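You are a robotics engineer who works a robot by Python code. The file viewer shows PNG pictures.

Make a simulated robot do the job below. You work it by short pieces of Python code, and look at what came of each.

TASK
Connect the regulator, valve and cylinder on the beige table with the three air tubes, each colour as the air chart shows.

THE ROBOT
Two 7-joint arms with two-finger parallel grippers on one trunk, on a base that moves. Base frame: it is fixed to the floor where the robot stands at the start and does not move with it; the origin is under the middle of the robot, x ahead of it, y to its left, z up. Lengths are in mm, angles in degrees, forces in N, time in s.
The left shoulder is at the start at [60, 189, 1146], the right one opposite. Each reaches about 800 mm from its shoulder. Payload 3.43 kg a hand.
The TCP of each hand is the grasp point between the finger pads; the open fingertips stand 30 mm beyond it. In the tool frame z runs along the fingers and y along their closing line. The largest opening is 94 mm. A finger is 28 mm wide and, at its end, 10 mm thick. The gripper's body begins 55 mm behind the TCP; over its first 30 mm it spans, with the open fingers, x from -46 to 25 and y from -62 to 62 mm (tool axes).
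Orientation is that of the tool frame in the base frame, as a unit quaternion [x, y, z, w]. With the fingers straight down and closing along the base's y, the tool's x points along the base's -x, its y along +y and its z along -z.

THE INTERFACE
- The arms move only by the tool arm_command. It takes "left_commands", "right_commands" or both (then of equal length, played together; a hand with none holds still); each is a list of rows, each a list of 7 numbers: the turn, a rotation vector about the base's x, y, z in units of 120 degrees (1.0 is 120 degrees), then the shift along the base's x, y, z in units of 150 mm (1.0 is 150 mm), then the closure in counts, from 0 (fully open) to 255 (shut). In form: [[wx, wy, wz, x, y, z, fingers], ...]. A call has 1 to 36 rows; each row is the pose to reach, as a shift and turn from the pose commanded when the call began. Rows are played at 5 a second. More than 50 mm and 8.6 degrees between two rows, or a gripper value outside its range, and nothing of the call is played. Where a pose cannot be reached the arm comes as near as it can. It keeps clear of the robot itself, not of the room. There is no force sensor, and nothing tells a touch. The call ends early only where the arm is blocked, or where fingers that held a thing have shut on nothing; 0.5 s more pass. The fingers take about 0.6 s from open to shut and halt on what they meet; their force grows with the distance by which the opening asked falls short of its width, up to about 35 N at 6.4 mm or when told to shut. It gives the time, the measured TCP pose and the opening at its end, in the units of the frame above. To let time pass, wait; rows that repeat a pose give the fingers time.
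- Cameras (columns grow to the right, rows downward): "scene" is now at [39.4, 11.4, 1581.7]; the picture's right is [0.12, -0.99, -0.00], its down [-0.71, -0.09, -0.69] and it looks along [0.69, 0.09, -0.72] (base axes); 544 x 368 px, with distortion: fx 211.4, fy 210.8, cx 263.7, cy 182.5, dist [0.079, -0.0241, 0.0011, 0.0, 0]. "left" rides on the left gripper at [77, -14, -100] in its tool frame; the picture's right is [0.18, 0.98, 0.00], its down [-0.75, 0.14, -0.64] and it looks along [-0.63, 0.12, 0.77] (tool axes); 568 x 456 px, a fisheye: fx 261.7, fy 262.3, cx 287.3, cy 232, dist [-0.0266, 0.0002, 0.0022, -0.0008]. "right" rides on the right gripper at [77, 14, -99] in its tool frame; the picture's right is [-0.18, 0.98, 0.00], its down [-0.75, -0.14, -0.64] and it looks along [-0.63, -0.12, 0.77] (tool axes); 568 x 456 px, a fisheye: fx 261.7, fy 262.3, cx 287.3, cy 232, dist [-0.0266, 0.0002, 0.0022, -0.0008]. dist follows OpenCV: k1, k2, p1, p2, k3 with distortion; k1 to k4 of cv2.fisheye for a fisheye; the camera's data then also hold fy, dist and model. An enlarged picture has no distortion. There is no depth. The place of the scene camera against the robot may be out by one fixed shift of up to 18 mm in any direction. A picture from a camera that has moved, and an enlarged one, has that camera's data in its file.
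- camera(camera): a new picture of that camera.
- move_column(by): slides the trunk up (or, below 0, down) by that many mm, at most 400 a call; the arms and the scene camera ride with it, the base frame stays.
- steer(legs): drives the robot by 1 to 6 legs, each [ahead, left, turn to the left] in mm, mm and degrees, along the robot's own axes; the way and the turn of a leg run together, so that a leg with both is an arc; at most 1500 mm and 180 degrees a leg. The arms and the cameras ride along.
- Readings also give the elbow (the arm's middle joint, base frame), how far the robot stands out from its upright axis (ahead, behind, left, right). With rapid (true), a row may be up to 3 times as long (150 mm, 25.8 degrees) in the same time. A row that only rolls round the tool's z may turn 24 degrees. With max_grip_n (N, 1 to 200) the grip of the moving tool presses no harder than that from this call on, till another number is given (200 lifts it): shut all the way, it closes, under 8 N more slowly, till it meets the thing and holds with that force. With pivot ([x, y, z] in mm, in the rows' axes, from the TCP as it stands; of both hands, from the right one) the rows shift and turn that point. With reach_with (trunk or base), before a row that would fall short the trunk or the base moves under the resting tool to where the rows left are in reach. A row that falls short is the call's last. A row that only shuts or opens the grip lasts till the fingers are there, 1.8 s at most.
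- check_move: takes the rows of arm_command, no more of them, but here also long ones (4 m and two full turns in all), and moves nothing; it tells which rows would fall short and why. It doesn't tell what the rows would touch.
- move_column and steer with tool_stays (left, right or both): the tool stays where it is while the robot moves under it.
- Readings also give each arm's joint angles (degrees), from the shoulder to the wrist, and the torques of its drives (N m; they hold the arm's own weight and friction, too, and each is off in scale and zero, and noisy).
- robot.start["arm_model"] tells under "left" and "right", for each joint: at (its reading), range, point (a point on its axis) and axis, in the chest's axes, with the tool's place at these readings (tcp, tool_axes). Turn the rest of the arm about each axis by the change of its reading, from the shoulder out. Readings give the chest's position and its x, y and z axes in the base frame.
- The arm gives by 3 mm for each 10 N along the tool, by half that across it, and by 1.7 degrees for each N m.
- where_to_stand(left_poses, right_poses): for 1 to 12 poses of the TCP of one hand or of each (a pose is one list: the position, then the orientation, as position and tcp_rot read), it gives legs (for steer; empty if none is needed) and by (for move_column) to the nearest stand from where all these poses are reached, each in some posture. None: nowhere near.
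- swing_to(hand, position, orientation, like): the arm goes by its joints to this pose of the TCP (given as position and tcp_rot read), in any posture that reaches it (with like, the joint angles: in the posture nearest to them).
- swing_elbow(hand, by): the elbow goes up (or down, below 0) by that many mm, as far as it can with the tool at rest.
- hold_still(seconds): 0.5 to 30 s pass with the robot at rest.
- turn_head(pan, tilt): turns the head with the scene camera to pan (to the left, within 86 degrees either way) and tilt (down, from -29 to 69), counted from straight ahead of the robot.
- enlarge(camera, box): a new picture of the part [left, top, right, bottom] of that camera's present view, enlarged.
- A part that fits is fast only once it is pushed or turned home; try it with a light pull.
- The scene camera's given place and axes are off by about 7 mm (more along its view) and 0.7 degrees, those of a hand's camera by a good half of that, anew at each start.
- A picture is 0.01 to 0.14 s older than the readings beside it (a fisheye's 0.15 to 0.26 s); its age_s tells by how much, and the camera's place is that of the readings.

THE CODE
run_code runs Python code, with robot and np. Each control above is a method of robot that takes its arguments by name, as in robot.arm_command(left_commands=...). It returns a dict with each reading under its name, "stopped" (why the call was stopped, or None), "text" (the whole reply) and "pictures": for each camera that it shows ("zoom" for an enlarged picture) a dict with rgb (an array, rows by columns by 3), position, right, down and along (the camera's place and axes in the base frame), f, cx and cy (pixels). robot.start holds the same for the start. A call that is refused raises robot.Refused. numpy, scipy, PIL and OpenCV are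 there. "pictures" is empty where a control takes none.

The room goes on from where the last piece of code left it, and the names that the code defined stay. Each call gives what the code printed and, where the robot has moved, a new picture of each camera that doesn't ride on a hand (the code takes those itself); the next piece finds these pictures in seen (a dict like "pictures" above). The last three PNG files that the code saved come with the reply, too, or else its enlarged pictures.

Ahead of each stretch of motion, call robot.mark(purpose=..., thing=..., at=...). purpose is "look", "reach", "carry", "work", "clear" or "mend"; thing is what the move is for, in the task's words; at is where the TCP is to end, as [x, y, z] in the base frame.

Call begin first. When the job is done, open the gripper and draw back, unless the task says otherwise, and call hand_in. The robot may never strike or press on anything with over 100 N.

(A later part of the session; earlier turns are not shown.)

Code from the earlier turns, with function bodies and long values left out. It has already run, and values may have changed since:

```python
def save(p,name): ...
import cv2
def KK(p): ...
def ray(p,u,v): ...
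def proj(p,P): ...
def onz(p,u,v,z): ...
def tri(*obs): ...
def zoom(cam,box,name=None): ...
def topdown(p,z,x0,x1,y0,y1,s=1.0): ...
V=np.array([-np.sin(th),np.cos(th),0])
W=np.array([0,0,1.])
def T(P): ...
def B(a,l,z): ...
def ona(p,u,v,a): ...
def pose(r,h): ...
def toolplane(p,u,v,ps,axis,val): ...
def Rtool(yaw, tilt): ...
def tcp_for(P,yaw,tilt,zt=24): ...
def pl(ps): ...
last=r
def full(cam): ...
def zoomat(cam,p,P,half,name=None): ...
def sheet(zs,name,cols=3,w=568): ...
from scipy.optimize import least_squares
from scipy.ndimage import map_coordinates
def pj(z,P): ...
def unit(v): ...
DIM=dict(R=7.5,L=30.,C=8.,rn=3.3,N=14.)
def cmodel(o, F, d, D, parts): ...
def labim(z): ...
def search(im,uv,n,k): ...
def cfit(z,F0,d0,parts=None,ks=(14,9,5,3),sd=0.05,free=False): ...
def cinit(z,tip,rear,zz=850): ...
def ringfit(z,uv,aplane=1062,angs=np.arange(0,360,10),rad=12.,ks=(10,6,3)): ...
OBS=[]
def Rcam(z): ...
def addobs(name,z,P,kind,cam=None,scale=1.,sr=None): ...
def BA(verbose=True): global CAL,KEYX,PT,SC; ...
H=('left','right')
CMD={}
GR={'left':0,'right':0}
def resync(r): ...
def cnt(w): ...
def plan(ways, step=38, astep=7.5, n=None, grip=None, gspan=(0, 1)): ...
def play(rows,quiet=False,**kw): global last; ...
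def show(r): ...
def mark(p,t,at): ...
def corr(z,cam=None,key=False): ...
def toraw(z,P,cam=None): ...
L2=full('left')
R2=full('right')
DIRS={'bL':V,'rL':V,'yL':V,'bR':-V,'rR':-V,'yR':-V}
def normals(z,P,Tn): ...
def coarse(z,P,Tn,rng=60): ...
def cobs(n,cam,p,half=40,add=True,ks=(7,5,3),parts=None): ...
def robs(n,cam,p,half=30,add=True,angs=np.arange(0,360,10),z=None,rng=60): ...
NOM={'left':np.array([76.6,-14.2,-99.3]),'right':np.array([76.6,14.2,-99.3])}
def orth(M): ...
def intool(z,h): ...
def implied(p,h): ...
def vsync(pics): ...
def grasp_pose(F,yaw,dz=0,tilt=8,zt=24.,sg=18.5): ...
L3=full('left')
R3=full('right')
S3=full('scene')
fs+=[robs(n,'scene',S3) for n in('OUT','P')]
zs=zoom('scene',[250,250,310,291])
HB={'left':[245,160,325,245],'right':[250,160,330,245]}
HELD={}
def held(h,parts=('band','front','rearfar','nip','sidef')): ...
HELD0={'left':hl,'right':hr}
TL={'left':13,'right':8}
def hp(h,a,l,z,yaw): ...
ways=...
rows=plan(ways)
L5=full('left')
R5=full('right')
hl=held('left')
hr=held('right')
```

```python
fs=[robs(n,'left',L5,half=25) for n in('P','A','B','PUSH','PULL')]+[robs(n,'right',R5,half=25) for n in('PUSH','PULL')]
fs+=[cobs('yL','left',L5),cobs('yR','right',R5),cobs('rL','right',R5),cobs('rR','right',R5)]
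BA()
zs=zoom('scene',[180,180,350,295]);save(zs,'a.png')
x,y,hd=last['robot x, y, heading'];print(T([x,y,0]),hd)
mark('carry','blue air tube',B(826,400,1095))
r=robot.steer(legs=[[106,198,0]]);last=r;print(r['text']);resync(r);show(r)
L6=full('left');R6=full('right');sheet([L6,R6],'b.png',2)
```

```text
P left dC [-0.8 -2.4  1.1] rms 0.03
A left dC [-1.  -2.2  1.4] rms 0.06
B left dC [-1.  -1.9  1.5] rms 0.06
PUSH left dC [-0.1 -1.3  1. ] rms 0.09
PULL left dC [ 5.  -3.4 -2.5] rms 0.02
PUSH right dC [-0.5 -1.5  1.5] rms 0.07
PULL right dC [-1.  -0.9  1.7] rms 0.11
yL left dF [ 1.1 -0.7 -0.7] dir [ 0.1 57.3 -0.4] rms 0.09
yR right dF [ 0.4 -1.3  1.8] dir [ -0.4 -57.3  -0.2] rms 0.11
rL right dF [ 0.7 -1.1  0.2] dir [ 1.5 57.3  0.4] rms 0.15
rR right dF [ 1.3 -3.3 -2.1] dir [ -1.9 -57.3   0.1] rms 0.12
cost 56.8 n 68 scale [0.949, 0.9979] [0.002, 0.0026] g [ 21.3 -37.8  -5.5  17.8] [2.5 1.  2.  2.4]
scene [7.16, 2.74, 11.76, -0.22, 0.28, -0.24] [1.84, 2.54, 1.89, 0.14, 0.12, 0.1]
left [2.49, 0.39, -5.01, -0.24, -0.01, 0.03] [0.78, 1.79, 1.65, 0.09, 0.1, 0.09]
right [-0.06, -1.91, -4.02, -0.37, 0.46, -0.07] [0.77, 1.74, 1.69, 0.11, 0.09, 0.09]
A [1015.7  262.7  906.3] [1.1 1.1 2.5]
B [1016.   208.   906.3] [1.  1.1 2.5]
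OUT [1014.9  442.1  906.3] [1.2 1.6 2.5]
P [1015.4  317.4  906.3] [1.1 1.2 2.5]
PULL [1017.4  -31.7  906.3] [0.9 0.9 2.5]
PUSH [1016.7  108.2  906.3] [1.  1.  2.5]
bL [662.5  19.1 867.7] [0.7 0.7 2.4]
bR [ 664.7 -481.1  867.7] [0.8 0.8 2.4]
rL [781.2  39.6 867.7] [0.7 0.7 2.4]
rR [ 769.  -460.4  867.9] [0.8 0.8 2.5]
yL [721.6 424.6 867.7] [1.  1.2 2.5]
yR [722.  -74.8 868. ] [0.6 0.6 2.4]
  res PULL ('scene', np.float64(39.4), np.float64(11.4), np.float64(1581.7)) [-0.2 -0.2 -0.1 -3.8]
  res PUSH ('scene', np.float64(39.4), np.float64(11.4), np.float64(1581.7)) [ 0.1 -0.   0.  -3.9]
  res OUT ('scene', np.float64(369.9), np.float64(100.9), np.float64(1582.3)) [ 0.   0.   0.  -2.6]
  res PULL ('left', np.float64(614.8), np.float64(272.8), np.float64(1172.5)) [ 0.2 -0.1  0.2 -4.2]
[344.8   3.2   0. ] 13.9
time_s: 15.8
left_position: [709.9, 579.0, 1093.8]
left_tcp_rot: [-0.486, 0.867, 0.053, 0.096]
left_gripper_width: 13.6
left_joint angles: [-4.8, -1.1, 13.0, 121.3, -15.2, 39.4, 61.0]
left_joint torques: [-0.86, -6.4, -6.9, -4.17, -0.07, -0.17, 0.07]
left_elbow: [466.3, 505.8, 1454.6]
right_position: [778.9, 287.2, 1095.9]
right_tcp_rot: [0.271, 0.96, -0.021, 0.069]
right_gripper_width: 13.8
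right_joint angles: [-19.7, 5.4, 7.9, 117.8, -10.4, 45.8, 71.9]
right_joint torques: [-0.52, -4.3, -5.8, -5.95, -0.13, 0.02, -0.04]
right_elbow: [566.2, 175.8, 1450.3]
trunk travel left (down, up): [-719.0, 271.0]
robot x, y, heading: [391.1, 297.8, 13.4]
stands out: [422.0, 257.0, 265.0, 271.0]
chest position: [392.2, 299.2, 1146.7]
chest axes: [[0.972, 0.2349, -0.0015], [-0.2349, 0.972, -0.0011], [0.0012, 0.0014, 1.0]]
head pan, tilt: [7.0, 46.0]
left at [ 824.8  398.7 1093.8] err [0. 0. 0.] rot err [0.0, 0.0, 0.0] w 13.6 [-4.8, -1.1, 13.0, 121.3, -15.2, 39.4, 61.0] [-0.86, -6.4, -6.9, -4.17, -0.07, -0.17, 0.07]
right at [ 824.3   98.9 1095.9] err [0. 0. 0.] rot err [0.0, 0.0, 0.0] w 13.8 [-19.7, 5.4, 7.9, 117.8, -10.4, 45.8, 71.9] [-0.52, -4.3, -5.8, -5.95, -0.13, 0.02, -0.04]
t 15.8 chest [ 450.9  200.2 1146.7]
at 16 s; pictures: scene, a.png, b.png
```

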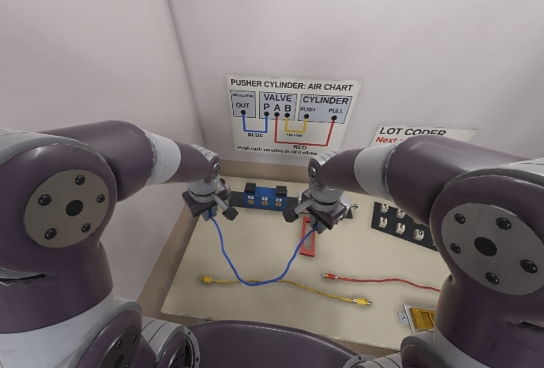

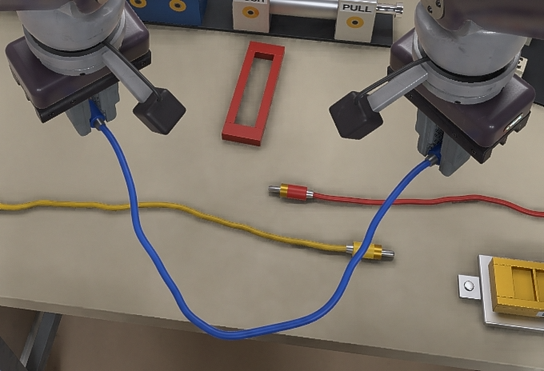

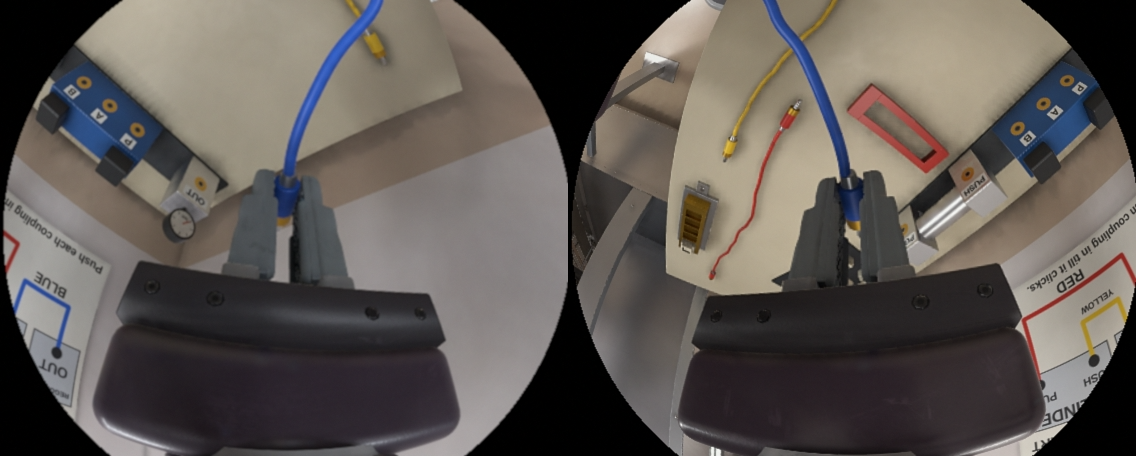

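```python
S6=full('scene')
fs=[robs(n,'left',L6,half=25) for n in('OUT','P','A','B')]+[robs(n,'right',R6,half=25) for n in('P','A','B','PUSH')]+[robs(n,'scene',S6) for n in('P','A','B')]
fs+=[cobs('yL','left',L6),cobs('yR','right',R6),cobs('rL','right',R6),cobs('yL','scene',S6),cobs('yR','scene',S6),cobs('rL','scene',S6)]
for o in OBS:
    if o['kind']=='ring' and o['cam']=='scene': o['sr']=.008
BA()
SGN={'left':1,'right':-1}
def hmodel(h,F,d):
    # visible edges of a held coupling, in the tool frame
    o=NOM[h];sg=SGN[h];up=unit(np.cross(d,[0,1,0]));up=up*np.sign(-up[2]);sd=np.cross(up,d);sd=sd*np.sign(sd[1])*sg;P=[];Tn=[]
    def arc(r,t,angs):
        for a in np.radians(angs): P.append(F+d*t+r*(np.cos(a)*up+np.sin(a)*sd));Tn.append(-np.sin(a)*up+np.cos(a)*sd)
    arc(DIM['R'],-DIM['C'],np.linspace(-35,55,12));arc(DIM['R'],0,np.linspace(-30,60,12))
    arc(DIM['R']-.45,-29.75,[100,110,120,130,-120,-130,-140])
    v=o-F;e1=v-d*(v@d);hh=np.linalg.norm(e1);e1/=hh;e2=np.cross(d,e1);e2=e2*np.sign(e2[1])*sg
    for r,ts in((DIM['R'],np.linspace(-27,-3,8)),(DIM['rn'],[8.5,9.5,10.5])):
        c=r/hh
        for t in ts: P.append(F+d*t+r*(c*e1+np.sqrt(1-c*c)*e2));Tn.append(d)
    return np.array(P),np.array(Tn)
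def hfit(h,q,F0,d0,sp=.6,sa=.6):
    q=intool(q,h);im=labim(q);up=unit(np.cross(d0,[0,1,0]));Y=np.array([0,1.,0])
    un=lambda x:(F0+x[0]*d0+x[1]*Y+x[2]*up,unit(d0+np.radians(x[3])*up+np.radians(x[4])*Y));x=np.zeros(5)
    for k in(12,7,4):
        uv,n=normals(q,*hmodel(h,*un(x)));t=search(im,uv,n,k)
        s=least_squares(lambda x:np.r_[((pj(q,hmodel(h,*un(x))[0])-t)*n).sum(1)/2.5,x/np.array([2,2,sp,sa,1.5])],x,loss='soft_l1',f_scale=1);x=s.x
    F,d=un(x);v=np.asarray(q['rgb']).astype(np.uint8).copy()
    for u in pj(q,hmodel(h,F,d)[0]): cv2.circle(v,(int(round(u[0])),int(round(u[1]))),1,(0,255,0),-1)
    u=pj(q,F+14*d)[0];cv2.drawMarker(v,(int(u[0]),int(u[1])),(255,0,255),0,9)
    print(h,'held F',F,'pitch',round(np.degrees(np.arcsin(d[2])),2),'yaw',round(np.degrees(d[1]),2),'dx',x.round(2).tolist());return F,d,v
def prior_held(h,p,n):
    P,R=implied(p,h);F=R.inv().apply(PT[n]-P);d=R.inv().apply(DIRS[n]);F[1]=0.3;d[1]=0;return F,unit(d)
vs=[]
for h,p,n,q in(('left',L3,'bL',hl),('right',R3,'bR',hr)):
    F0,d0=prior_held(h,p,n);print(F0,np.degrees(np.arcsin(d0[2])))
    hfit(h,HELD0[h],F0,d0);F,d,v=hfit(h,held(h),F0,d0);HELD[h]=(F,d);vs.append(v)
sheet(vs,'a.png',2)
```

```text
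OUT left dC [0.5 0.4 0.7] rms 0.05
P left dC [-1.   0.3  2.6] rms 0.09
A left dC [-1.   0.3  2.6] rms 0.09
B left dC [-1.2  0.4  2.9] rms 0.09
P right dC [ 0.2 -1.1  1.7] rms 0.09
A right dC [ 0.3 -0.9  1.3] rms 0.12
B right dC [-0.3 -0.8  1.9] rms 0.12
PUSH right dC [-0.1 -0.3  1. ] rms 0.08
P scene dC [-0.9  0.2  2.1] rms 0.03
A scene dC [-0.4  0.1  1.4] rms 0.03
B scene dC [-1.1  0.1  2. ] rms 0.02
yL left dF [-1.  -0.4  0.6] dir [-0.1 57.3 -0.6] rms 0.05
yR right dF [ 0.6 -2.  -2. ] dir [ -0.2 -57.3   0.1] rms 0.07
rL right dF [ 0.7 -1.4 -1.4] dir [ 1.7 57.3  0.3] rms 0.11
yL scene dF [-0.1  0.3 -0.1] dir [ 0.1 57.3 -0. ] rms 0.08
yR scene dF [-0.4 -0.5 -0. ] dir [  0.1 -57.3  -0.1] rms 0.07
rL scene dF [ 0.2 -0.6 -0.8] dir [ 1.4 57.3  0.5] rms 0.26
cost 48.4 n 85 scale [0.9514, 0.9972] [0.0016, 0.0021] g [ 21.8 -37.5  -4.1  18.4] [2.4 0.8 1.6 2.4]
scene [7.54, 3.3, 12.18, -0.15, 0.26, -0.23] [1.67, 2.31, 1.75, 0.12, 0.1, 0.08]
left [2.26, 0.26, -5.27, -0.31, -0.02, 0.05] [0.74, 1.76, 1.59, 0.08, 0.09, 0.08]
right [0.04, -1.82, -4.49, -0.4, 0.44, -0.06] [0.72, 1.71, 1.64, 0.1, 0.08, 0.08]
A [1016.4  262.8  906.8] [0.9 0.9 2.4]
B [1016.6  207.9  906.8] [0.8 0.8 2.4]
OUT [1015.7  442.3  906.8] [1.  1.1 2.4]
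P [1016.2  317.6  906.8] [0.9 0.9 2.4]
PULL [1017.6  -31.9  906.8] [0.8 0.7 2.4]
PUSH [1017.1  108.1  906.8] [0.8 0.8 2.4]
bL [662.7  18.9 868.2] [0.6 0.6 2.4]
bR [ 664.8 -480.8  868.3] [0.7 0.8 2.4]
rL [781.4  39.4 868.3] [0.6 0.6 2.4]
rR [ 769.  -460.2  868.5] [0.8 0.7 2.4]
yL [721.5 424.2 868.5] [0.8 0.9 2.4]
yR [722.1 -74.9 868.4] [0.6 0.6 2.4]
  res PULL ('left', np.float64(614.8), np.float64(272.8), np.float64(1172.5)) [ 0.3 -0.1  0.3 -4.9]
[-16.9   0.3  30.3] 13.019041581463217
left held F [-17.6   1.3  31.1] pitch 12.81 yaw 0.4 dx [0.87, 1.03, -0.65, 0.21, 0.4]
left held F [-15.4   1.   28.7] pitch 12.79 yaw 1.23 dx [-1.75, 0.69, 1.24, 0.23, 1.23]
[-17.7   0.3  27.4] 8.06306558854455
right held F [-18.1   0.2  26.1] pitch 7.8 yaw 0.18 dx [0.23, -0.06, 1.31, 0.26, 0.18]
right held F [-18.2  -0.   26.3] pitch 7.99 yaw -0.54 dx [0.4, -0.33, 1.11, 0.07, -0.54]
at 16 s; pictures: a.png
```

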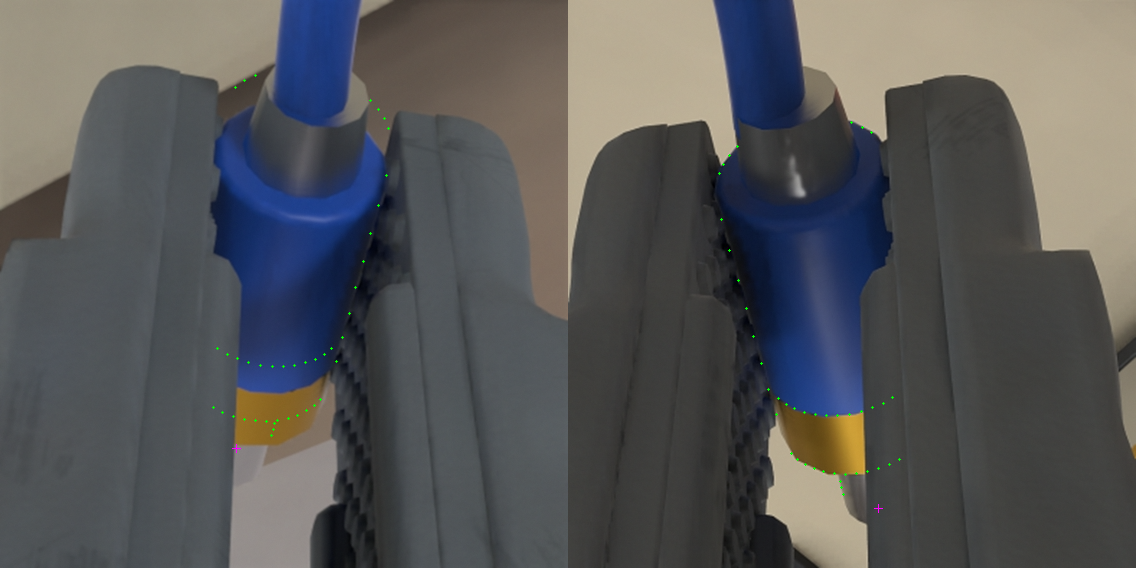

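```python
def hfit(h,q,F0,d0,sp=.6,sa=.6):
    q=intool(q,h);im=labim(q);up=unit(np.cross(d0,[0,1,0]));Y=np.array([0,1.,0])
    un=lambda x:(F0+x[0]*d0+x[1]*Y+x[2]*up,unit(d0+np.radians(x[3])*up+np.radians(x[4])*Y));best=None
    for x0 in(-4,-2,0,2,4,6):
        x=np.array([x0,0,0,0,0.])
        for k in(12,7,6):
            uv,n=normals(q,*hmodel(h,*un(x)));t=search(im,uv,n,k)
            s=least_squares(lambda x:np.r_[((pj(q,hmodel(h,*un(x))[0])-t)*n).sum(1)/2.5,x/np.array([4,2,sp,sa,1.5])],x,loss='soft_l1',f_scale=1);x=s.x
        uv,n=normals(q,*hmodel(h,*un(x)));sm=lambda u:np.stack([map_coordinates(im[...,c],[u[:,1],u[:,0]],order=1) for c in range(3)],-1)
        sc=np.sqrt(np.linalg.norm(sm(uv+3*n)-sm(uv-3*n),axis=1)).sum()
        if best is None or sc>best[0]: best=(sc,x)
    x=best[1];F,d=un(x);v=np.asarray(q['rgb']).astype(np.uint8).copy()
    for u in pj(q,hmodel(h,F,d)[0]): cv2.circle(v,(int(round(u[0])),int(round(u[1]))),1,(0,255,0),-1)
    u=pj(q,F+14*d)[0];cv2.drawMarker(v,(int(u[0]),int(u[1])),(255,0,255),0,9)
    print(h,'held F',F,'pitch',round(np.degrees(np.arcsin(d[2])),2),'yaw',round(np.degrees(d[1]),2),'dx',x.round(2).tolist());return F,d,v
vs=[]
for h,p,n in(('left',L3,'bL'),('right',R3,'bR')):
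    F0,d0=prior_held(h,p,n)
    hfit(h,HELD0[h],F0,d0);hfit(h,held(h),F0,d0,3,3);F,d,v=hfit(h,held(h),F0,d0);HELD[h]=(F,d);vs.append(v)
sheet(vs,'a.png',2)
YAW=13.4+.24;NIN=np.array([np.cos(np.radians(YAW)),np.sin(np.radians(YAW)),0])
def port_pose(h,n,gap,dl=0,dz=0,yaw=0):
    # gap: distance of the coupling's front face from the port's face
    F,d=HELD[h];R=Rtool(YAW+yaw,np.degrees(np.arcsin(d[2])))
    return PT[n]-NIN*gap+dl*V+dz*W-R.apply(F),R
ways={'left':[port_pose('left','OUT',100,-5,75,15),port_pose('left','OUT',28)],'right':[port_pose('right','P',120,-70,85,-15),port_pose('right','P',75,-45,0)]}
rows=plan(ways);print(len(rows['left_commands']),robot.check_move(**rows)['text'])
```

```text
left held F [-17.9   0.8  28. ] pitch 12.98 yaw 0.6 dx [0.45, 0.49, 2.46, 0.04, 0.6]
left held F [-18.2   0.9  28.4] pitch 12.81 yaw 0.58 dx [0.86, 0.56, 2.13, 0.2, 0.58]
left held F [-18.3   0.9  28.5] pitch 12.77 yaw 0.52 dx [0.98, 0.58, 2.05, 0.25, 0.52]
right held F [-18.1   0.3  26.1] pitch 7.74 yaw 0.21 dx [0.24, -0.05, 1.33, 0.32, 0.21]
right held F [-17.9   0.   26. ] pitch 8.45 yaw -0.62 dx [-0.0, -0.28, 1.42, -0.39, -0.62]
right held F [-18.1   0.   26.1] pitch 8.0 yaw -0.54 dx [0.21, -0.25, 1.36, 0.07, -0.54]
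10 every row is in reach
at 16 s; pictures: scene, a.png
```

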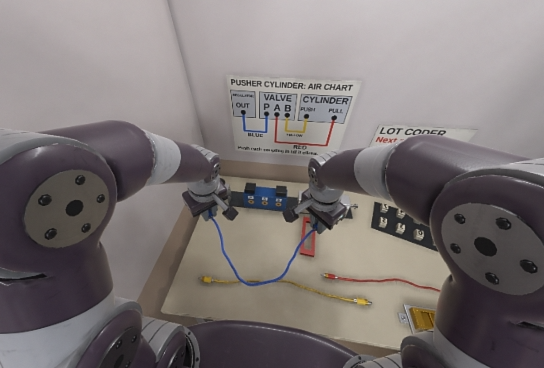

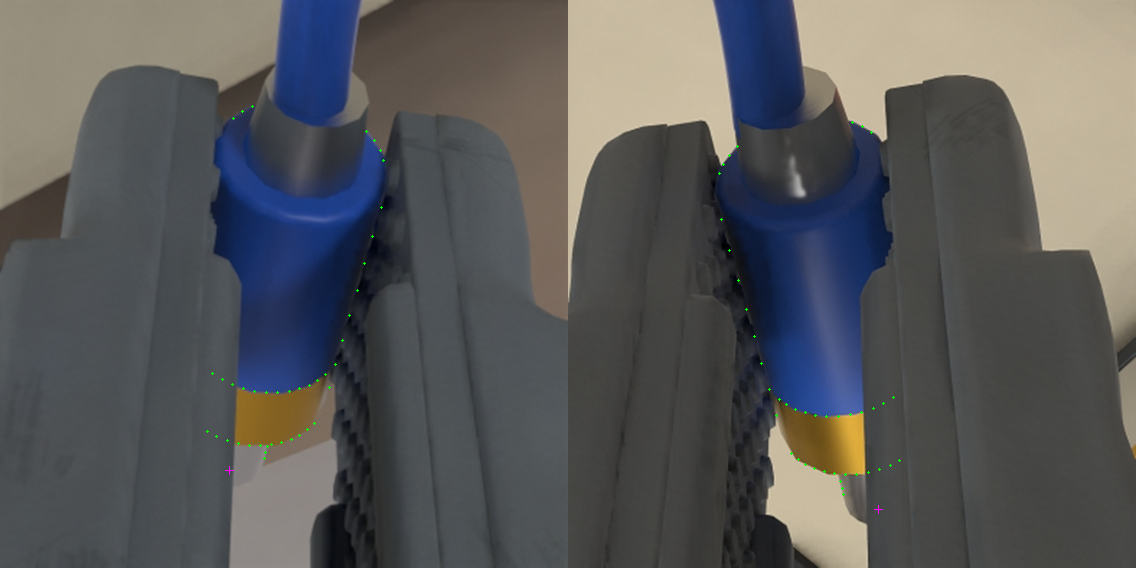

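```python
vsync({'left':L6,'right':R6})
rows=plan(ways,n=11)
mark('carry','blue air tube to regulator OUT',ways['left'][-1][0]);play(rows)
L7=full('left');R7=full('right');S7=full('scene')
def tipw(h,p): P,R=implied(p,h);return P+R.apply(HELD[h][0])
z1=zoomat('right',R7,toraw(R7,tipw('left',L7)+NIN*10,'right'),40);z2=zoomat('left',L7,toraw(L7,tipw('right',R7),'left'),40)
z3=zoom('left',[235,170,335,270]);z4=zoomat('scene',S7,toraw(S7,PT['OUT'],'scene'),60)
sheet([L7,R7,z4,z1,z2,z3],'a.png')
```

```text
left seen-cmd [ 0.4 -0.7 -1.2] [0.08, -0.14, 0.0]
right seen-cmd [ 0.1 -1.5 -0. ] [0.2, -0.0, 0.02]
left at [961.2 439.8 929.4] err [-2.4 -1.4 -1.2] rot err [-0.28, -0.03, 0.19] w 13.6 [7.0, 35.0, 17.7, 95.9, 5.3, 18.7, -11.6] [-0.79, -13.38, -8.53, -3.19, 0.01, -0.32, 0.15]
right at [920.3 270.4 929.3] err [ 0.7 -1.8 -0.8] rot err [0.07, -0.32, -0.28] w 13.8 [-34.1, 44.5, 11.0, 85.3, -8.7, 32.6, 41.3] [-0.43, -9.99, -7.44, -5.25, -0.14, -0.15, -0.01]
t 18.7 chest [ 450.9  200.2 1147. ]
at 19 s; pictures: scene, a.png
```

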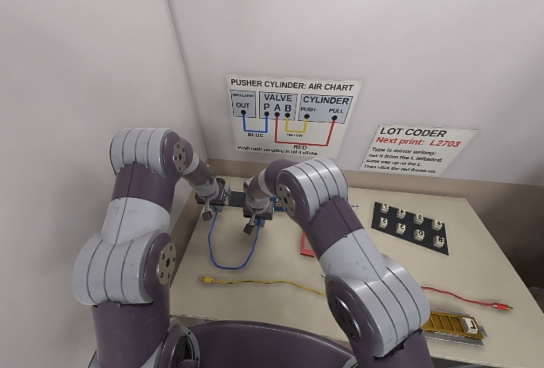

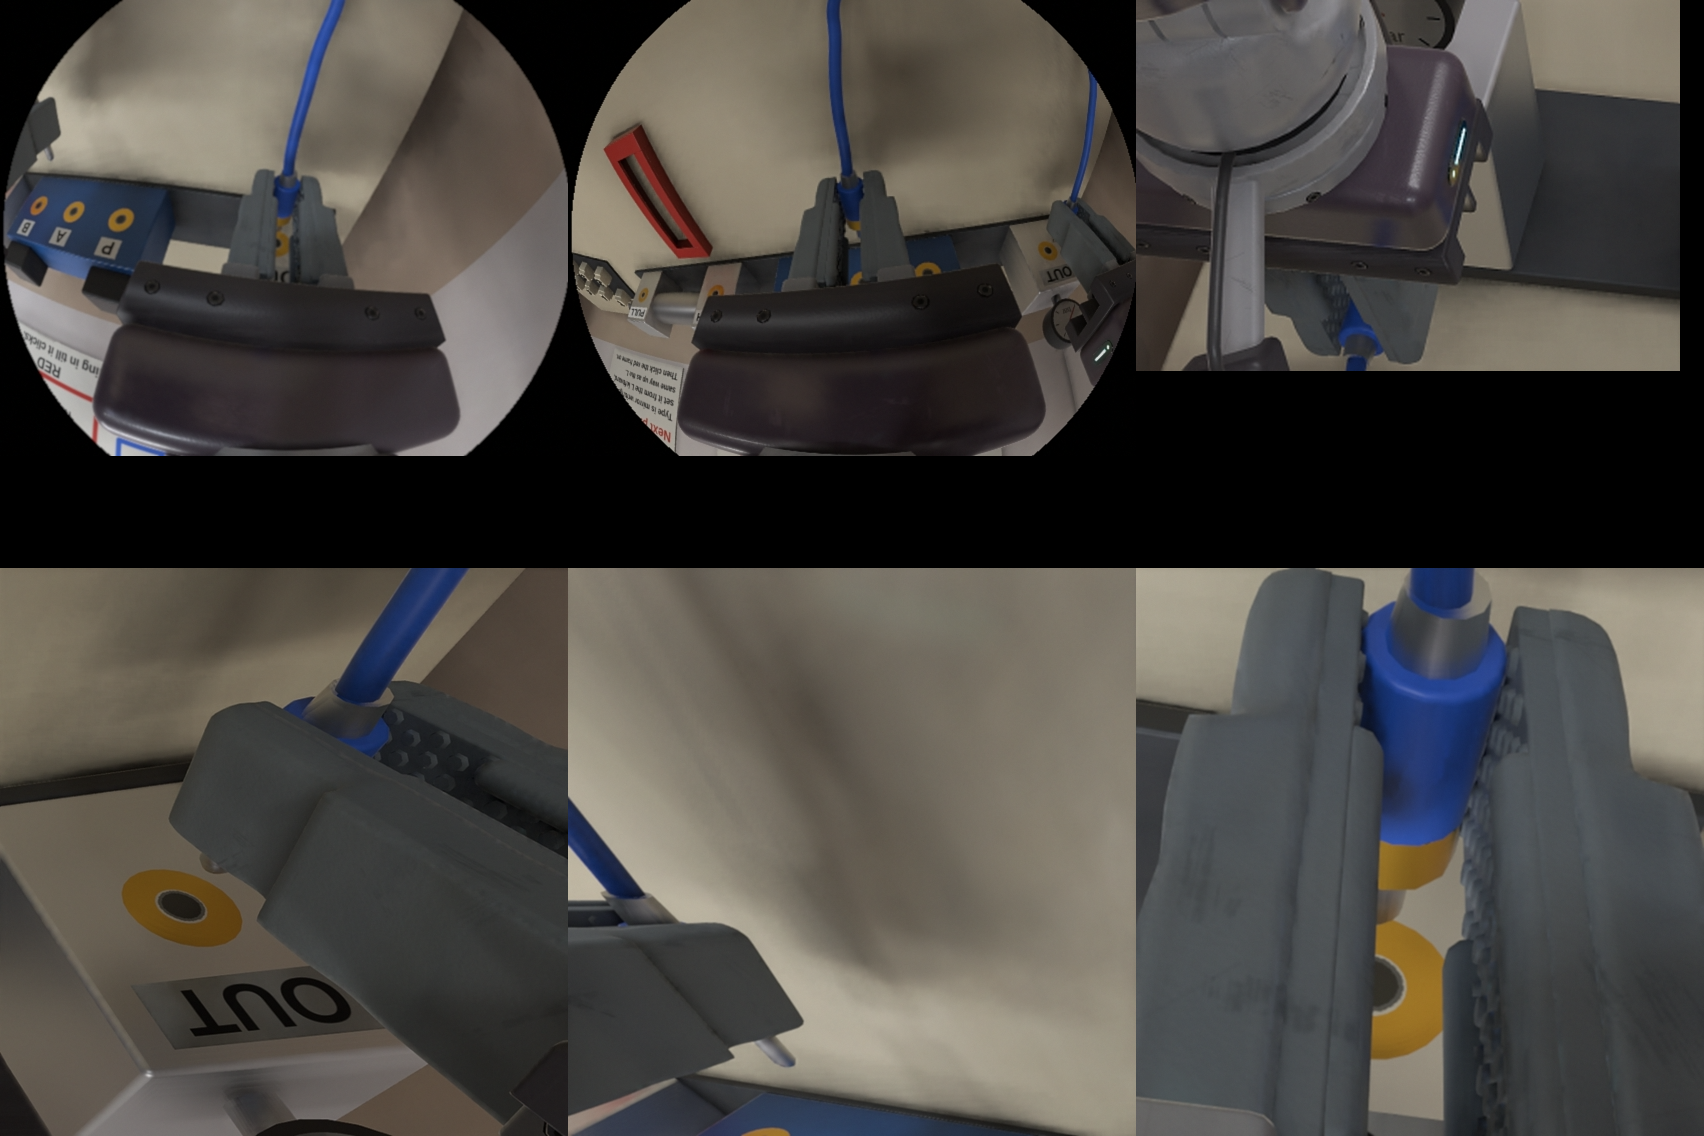

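```python
fs=[robs(n,'left',L7,half=22) for n in('P','A','B')]+[robs('OUT','left',L7,half=18,angs=np.r_[np.arange(-80,-25,7),np.arange(25,85,7)]),robs('OUT','right',R7,half=22),robs('PULL','right',R7,half=22),robs('P','right',R7,half=22,angs=np.arange(-165,-10,8))]
BA(False)
def overlay(z,h,ph):
    q=corr(z,key=True);P,R=implied(ph,h);F=P+R.apply(HELD[h][0]);d=R.apply(HELD[h][1]);v=np.asarray(z['rgb']).astype(np.uint8).copy()
    e1=unit(np.cross(d,W));e2=np.cross(d,e1);an=np.radians(np.arange(0,360,20))[:,None];E=np.cos(an)*e1+np.sin(an)*e2
    for r,t,c in((3.1,11.3,(0,255,0)),(1.7,14,(255,0,255)),(7.05,-29.75,(0,255,0)),(4.1,-37,(0,255,255))):
        for u in pj(q,F+d*t+r*E): cv2.circle(v,(int(round(u[0])),int(round(u[1]))),1,c,-1)
    return v
def rel(h,p,n):
    P,R=implied(p,h);F=P+R.apply(HELD[h][0]);d=R.apply(HELD[h][1]);e=F+14*d-PT[n]
    print(h,n,'tip-port (in, left, up)',np.array([e@NIN,e@np.cross(W,NIN),e[2]]).round(2).tolist(),'yaw',round(np.degrees(d@np.cross(W,NIN)),2),'pitch',round(np.degrees(d[2]),2),'seen-cmd',T(P-CMD[h][0]))
for h,p,n in(('left',L3,'bL'),('right',R3,'bR')):
    F,d,v=hfit(h,held(h),*prior_held(h,p,n));HELD[h]=(F,d)
rel('left',L7,'OUT');rel('right',R7,'P')
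z1=zoomat('right',R7,toraw(R7,tipw('left',L7)-NIN*5,'right'),25);z2=zoomat('left',L7,toraw(L7,tipw('right',R7)-NIN*10,'left'),28)
sheet([fs[3]['vis'],fs[6]['vis'],overlay(z1,'left',L7),overlay(z2,'right',R7)],'a.png',2)
```

```text
P left dC [ 0.3  1.7 -1. ] rms 0.12
A left dC [ 0.2  1.8 -0.9] rms 0.21
B left dC [ 0.3  1.6 -0.9] rms 0.17
OUT left dC [ 0.8  1.5 -1.3] rms 0.3
OUT right dC [ 1.1 -1.   0.2] rms 0.18
PULL right dC [ 1.2 -0.8 -0. ] rms 0.1
P right dC [ 2.  -0.8 -0.5] rms 0.22
left held F [-18.6   0.4  28.2] pitch 12.82 yaw 0.53 dx [0.86, 0.09, 2.16, 0.19, 0.53]
right held F [-18.4   0.4  26.5] pitch 7.83 yaw -0.58 dx [0.56, 0.09, 0.91, 0.23, -0.58]
left OUT tip-port (in, left, up) [-16.55, -1.87, 0.46] yaw 0.63 pitch -0.12 seen-cmd [-1.9 -1.1 -0. ]
right P tip-port (in, left, up) [-60.91, -46.91, 0.61] yaw -0.64 pitch 0.39 seen-cmd [ 0.7 -1.7  0.6]
at 19 s; pictures: a.png
```

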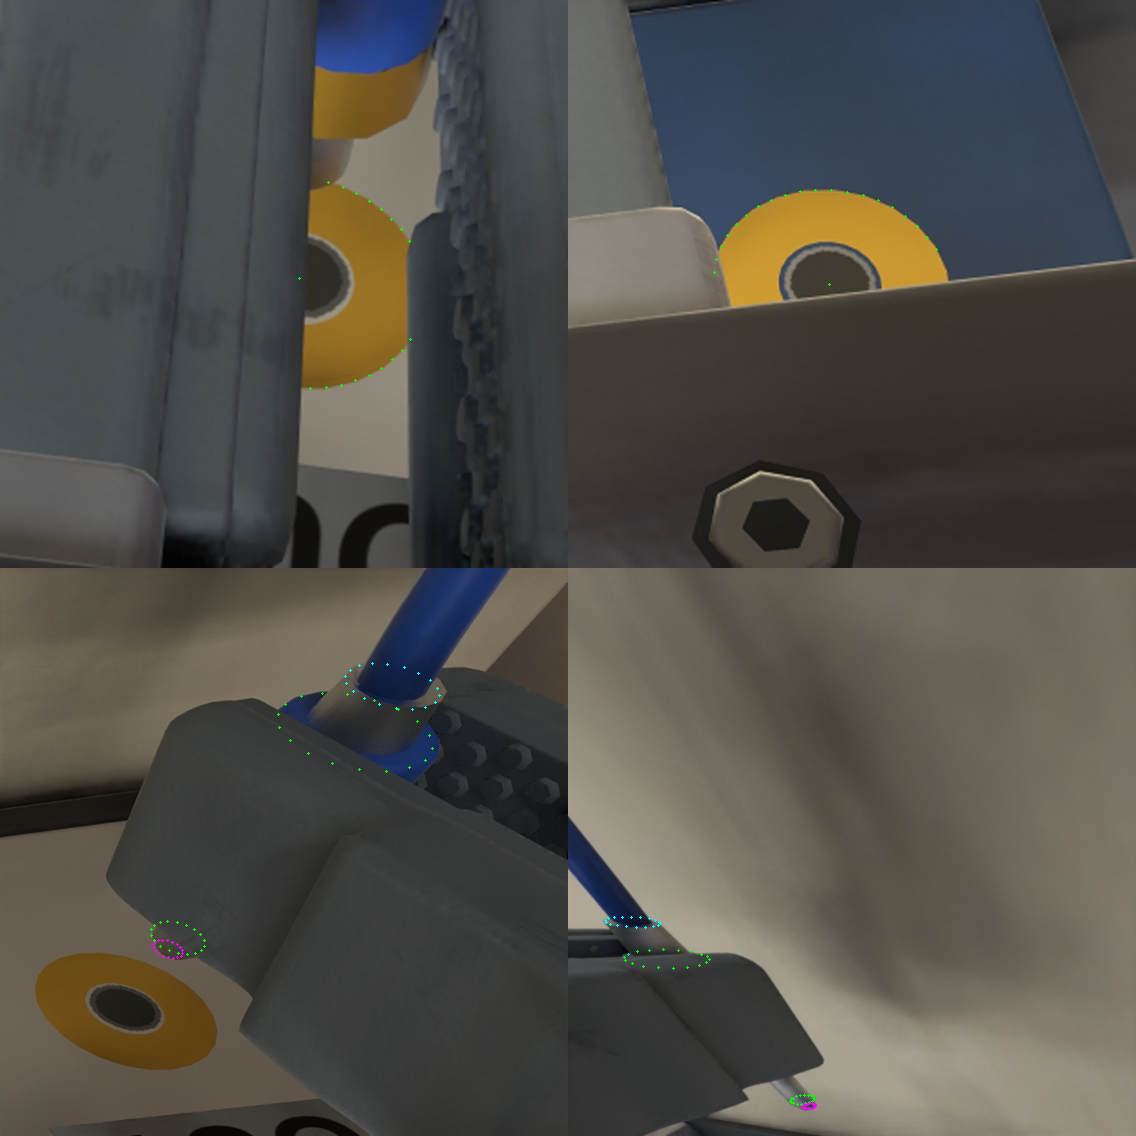

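```python
vsync({'left':L7})
ways={'left':[port_pose('left','OUT',16,0,-.2)]}
mark('work','blue coupling into regulator OUT',port_pose('left','OUT',0)[0]);play(plan(ways,n=3))
L8=full('left');R8=full('right')
fs=[robs(n,'left',L8,half=22) for n in('P','A','B')]+[robs('PULL','right',R8,half=22),robs('P','right',R8,half=22,angs=np.arange(-165,-10,8))]
BA(False);rel('left',L8,'OUT')
z1=zoomat('right',R8,toraw(R8,tipw('left',L8)-NIN*5,'right'),25);z3=zoom('left',[235,170,335,270]);z2=zoom('right',[440,250,560,370])
sheet([overlay(z1,'left',L8),z3,z2],'a.png')
```

```text
left seen-cmd [-1.9 -1.1 -0. ] [-0.24, 0.06, 0.1]
left at [977.7 442.6 931.5] err [1.4 0.4 1.7] rot err [0.21, -0.26, -0.33] w 13.6 [6.9, 37.4, 16.5, 92.6, 3.9, 20.4, -10.6] [-1.06, -13.24, -8.98, -3.83, -0.02, -0.22, 0.09]
right at [920.3 270.3 929.4] err [ 0.7 -1.9 -0.7] rot err [0.07, -0.32, -0.28] w 13.8 [-34.1, 44.5, 11.0, 85.3, -8.7, 32.7, 41.3] [-0.87, -9.52, -7.76, -5.44, -0.09, -0.14, -0.05]
t 19.8 chest [ 450.9  200.2 1147. ]
P left dC [ 1.8  0.6 -2.4] rms 0.14
A left dC [ 1.7  0.9 -2.1] rms 0.3
B left dC [ 1.9  0.5 -2.2] rms 0.43
PULL right dC [ 0.2 -0.2  0.7] rms 0.14
P right dC [ 0.9 -0.1 -0.3] rms 0.16
left OUT tip-port (in, left, up) [-1.27, -0.7, -0.05] yaw 0.13 pitch 0.18 seen-cmd [ 1.2 -0.5 -0.2]
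at 20 s; pictures: scene, a.png
```

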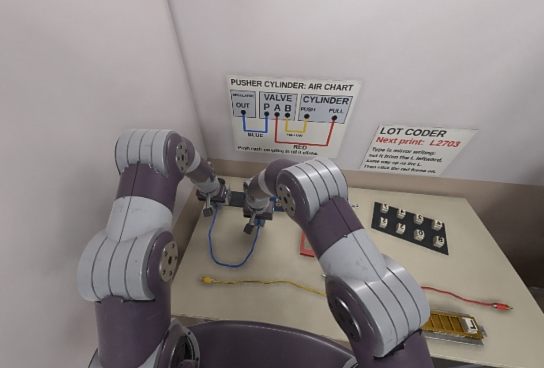

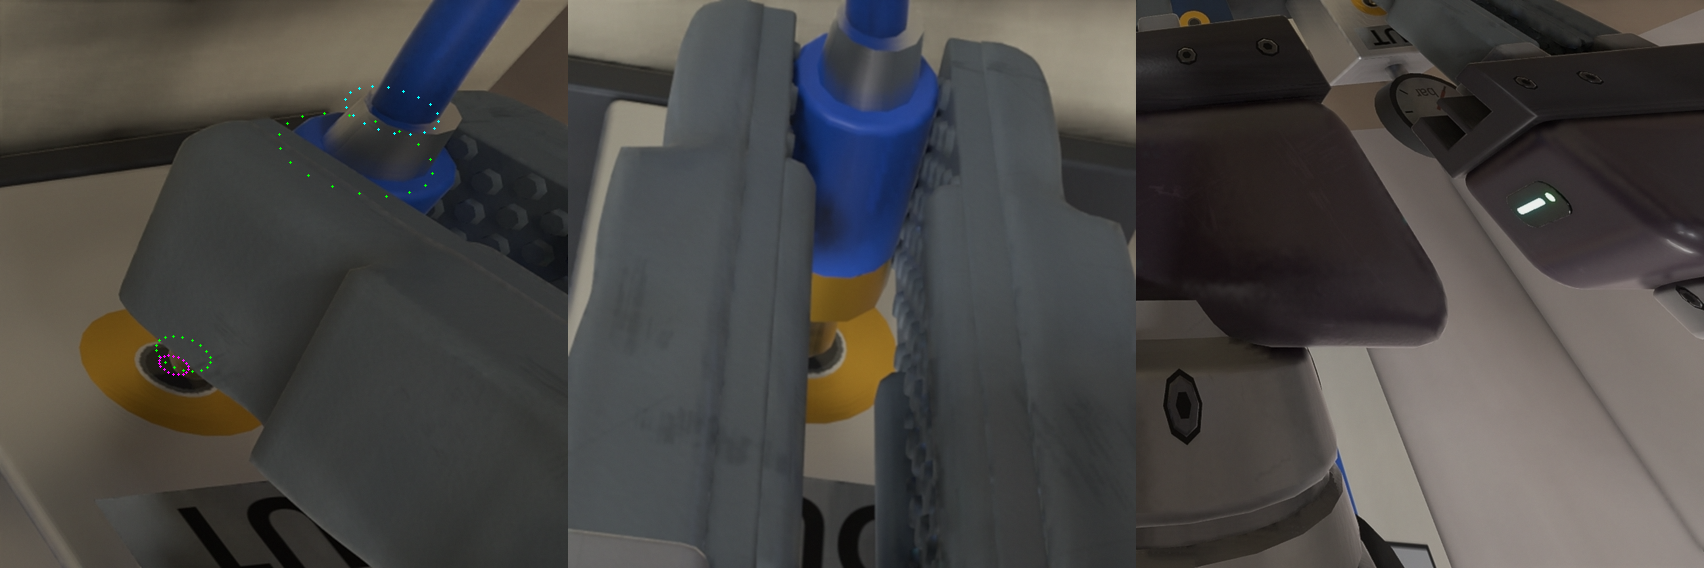

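```python
for nm,p,h in(('L2',L2,'left'),('R2',R2,'right'),('L3',L3,'left'),('R3',R3,'right'),('L7',L7,'left'),('R7',R7,'right'),('L8',L8,'left'),('R8',R8,'right')):
    print(nm,(h,)+tuple(np.round(p['position'],1)) in KEYX,p['position'])
print([f['z']['position'] for f in fs],z1['position'],z3['position'])
L8=full('left');R8=full('right');print(L8['position'],R8['position'])
fs=[robs(n,'left',L8,half=22) for n in('P','A')]+[robs('PULL','right',R8,half=22),robs('P','right',R8,half=22,angs=np.arange(-165,-10,8))]
BA(False);rel('left',L8,'OUT')
z1=zoomat('right',R8,toraw(R8,tipw('left',L8)-NIN*5,'right'),25);z3=zoom('left',[235,170,335,270]);z3['cam']='left'
sheet([overlay(z1,'left',L8),overlay(z3,'left',L8)],'a.png',2)
```

```text
L2 True [ 683.9   67.3 1034.3]
R2 True [ 748.5 -202.4 1034.8]
L3 True [683.6  59.5 971.3]
R3 True [ 744.6 -202.5  980.8]
L7 True [ 743.   615.3 1010. ]
R7 True [ 742.4  468.7 1018.2]
L8 True [ 758.3  620.6 1007.6]
R8 True [ 742.5  468.7 1018.4]
[array([ 758.3,  620.6, 1007.6]), array([ 758.3,  620.6, 1007.6]), array([ 758.3,  620.6, 1007.6]), array([ 742.5,  468.7, 1018.4]), array([ 742.5,  468.7, 1018.4])] [ 742.5  468.7 1018.4] [ 758.3  620.6 1007.6]
[ 758.3  620.6 1007.6] [ 742.5  468.7 1018.4]
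P left dC [ 1.1  0.6 -1.7] rms 0.14
A left dC [ 1.3  0.4 -1.9] rms 0.36
PULL right dC [ 0.1 -0.2  0.6] rms 0.13
P right dC [ 0.8 -0.1 -0.3] rms 0.15
left OUT tip-port (in, left, up) [-1.32, -0.71, -0.0] yaw 0.13 pitch 0.18 seen-cmd [ 1.1 -0.5 -0.1]
at 20 s; pictures: a.png
```

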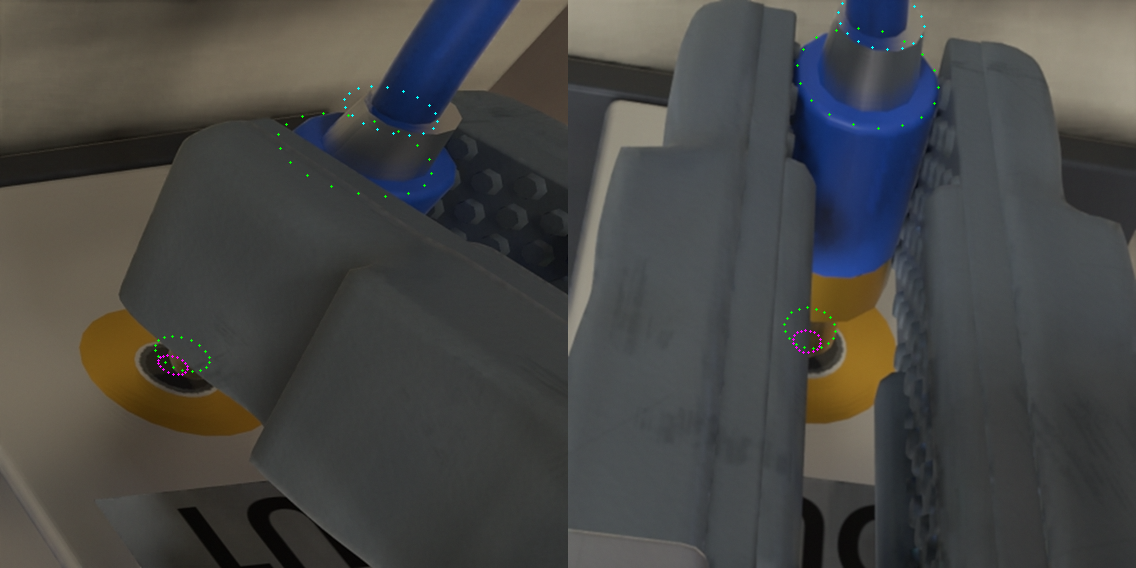

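```python
del OBS[-4:]
fs=[robs('OUT','left',L8,half=18,angs=np.r_[np.arange(-42,8,6),np.arange(42,85,6)],rng=40),robs('OUT','right',R8,half=18,angs=np.arange(65,250,8),rng=30)]
BA(False);rel('left',L8,'OUT')
sheet([overlay(z1,'left',L8),overlay(z3,'left',L8),fs[0]['vis'],fs[1]['vis']],'a.png',2)
```

```text
OUT left dC [-0.5 -0.5 -0.7] rms 0.51
OUT right dC [-0.6 -0.7  0.5] rms 0.15
left OUT tip-port (in, left, up) [-1.18, -0.65, -0.1] yaw 0.13 pitch 0.18 seen-cmd [ 1.1 -0.5 -0.2]
at 20 s; pictures: a.png
```

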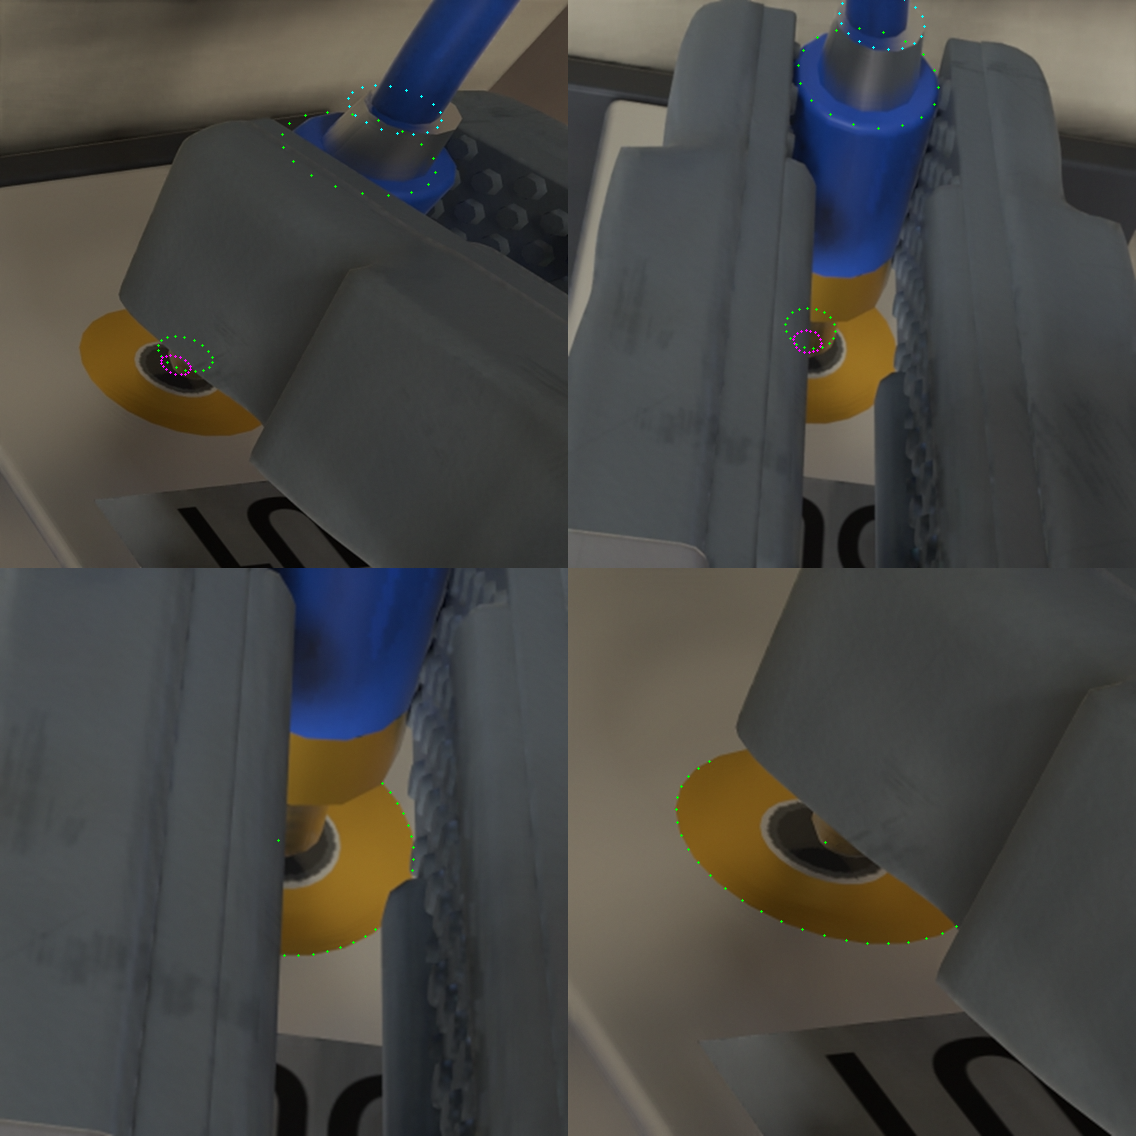

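```python
def shift_rows(h,offs,g=None):
    return {h+'_commands':[[0,0,0]+[float(x) for x in (NIN*o[0]+V*o[1]+W*o[2])/150]+[float(GR[h] if g is None else g)] for o in offs]}
mark('work','blue coupling into regulator OUT',CMD['left'][0]+NIN*16)
play(shift_rows('left',[(1.5,.4,-1),(5,.4,-1),(9,.4,-1),(13,.4,-1),(16.5,.4,-1),(19,.4,-1)]))
L9=full('left');R9=full('right')
fs=[robs(n,'left',L9,half=22) for n in('P','A','B')]+[robs('PULL','right',R9,half=22),robs('P','right',R9,half=22,angs=np.arange(-165,-10,8))]
BA(False);rel('left',L9,'OUT');hfit('left',held('left'),*HELD['left'])
z1=zoomat('right',R9,toraw(R9,tipw('left',L9)-NIN*10,'right'),25);z3=zoom('left',[235,160,335,260]);z3['cam']='left'
sheet([overlay(z1,'left',L9),overlay(z3,'left',L9)],'a.png',2)
```

```text
left at [990.6 442.4 930.3] err [-4.7 -0.3  1.5] rot err [-0.07, 0.57, -0.13] w 13.6 [6.9, 40.8, 14.8, 88.0, 3.8, 24.2, -10.3] [0.31, -15.08, -11.65, -7.38, -0.19, -2.38, 0.19]
right at [920.3 270.2 930.6] err [ 0.6 -2.   0.5] rot err [0.07, -0.32, -0.28] w 13.8 [-34.0, 44.7, 10.9, 85.0, -8.5, 32.8, 41.1] [-0.56, -9.75, -7.8, -5.37, -0.04, -0.09, -0.07]
t 21.4 chest [ 449.2  199.5 1147. ]
P left dC [ 2.2  0.4 -0.7] rms 0.1
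A left dC [ 2.2  0.4 -0.8] rms 0.14
B left dC [ 2.2  0.2 -0.9] rms 0.1
PULL right dC [-1.2  0.8 -1.4] rms 0.17
P right dC [-0.4  0.5 -2.1] rms 0.14
left OUT tip-port (in, left, up) [11.56, 0.24, -0.91] yaw 0.28 pitch -0.57 seen-cmd [-4.5 -0.   0.2]
left held F [-18.    0.2  27.7] pitch 12.73 yaw 0.81 dx [-0.66, -0.21, 0.32, 0.1, 0.28]
at 21 s; pictures: scene, a.png
```

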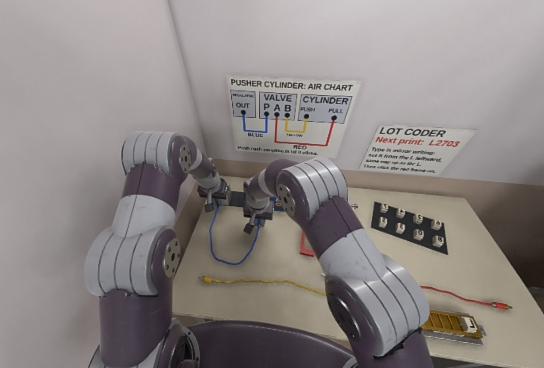

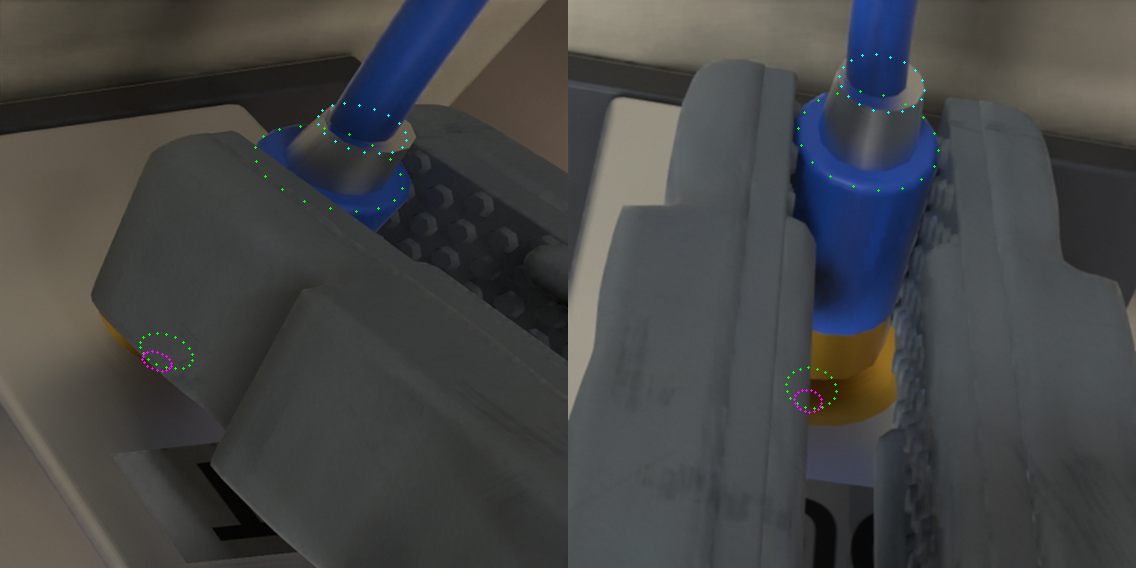

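```python
play(shift_rows('left',[(2.5,0,0),(5,0,0),(7,0,0)]))
def look_left_OUT():
    global L9,R9
    L9=full('left');R9=full('right')
    fs=[robs(n,'left',L9,half=22) for n in('P','A','B')]+[robs('PULL','right',R9,half=22),robs('P','right',R9,half=22,angs=np.arange(-165,-10,8))]
    BA(False);rel('left',L9,'OUT');hfit('left',held('left'),*HELD['left'])
    z1=zoomat('right',R9,toraw(R9,tipw('left',L9)-NIN*10,'right'),25);z3=zoom('left',[235,160,335,260]);z3['cam']='left'
    sheet([overlay(z1,'left',L9),z3],'a.png',2)
look_left_OUT()
```

```text
left at [992.9 443.7 931.2] err [-9.4  1.   2.4] rot err [0.05, 0.79, 0.12] w 13.6 [6.7, 41.9, 14.3, 86.7, 3.2, 25.4, -9.5] [-1.3, -15.88, -14.06, -10.78, 0.18, -4.46, 0.17]
right at [918.2 270.8 931.5] err [-1.4 -1.4  1.4] rot err [0.05, -0.44, -0.28] w 13.8 [-34.0, 44.7, 10.9, 85.0, -8.6, 32.8, 41.2] [-0.57, -9.67, -7.84, -5.47, -0.06, -0.14, -0.05]
t 22.2 chest [ 446.8  200.6 1146.7]
P left dC [-1.   1.9 -0.4] rms 0.4
A left dC [-0.9  1.8 -0.6] rms 0.48
B left dC [-0.6  1.2 -1. ] rms 0.16
PULL right dC [-1.7  1.9 -0.1] rms 0.14
P right dC [-0.5  1.6 -0.1] rms 0.15
left OUT tip-port (in, left, up) [15.26, 0.14, -1.11] yaw 0.32 pitch -0.88 seen-cmd [-7.7  0.2 -0.1]
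left held F [-17.9   0.3  28. ] pitch 13.34 yaw 0.78 dx [-0.76, -0.1, 0.02, -0.52, 0.24]
at 22 s; pictures: scene, a.png
```

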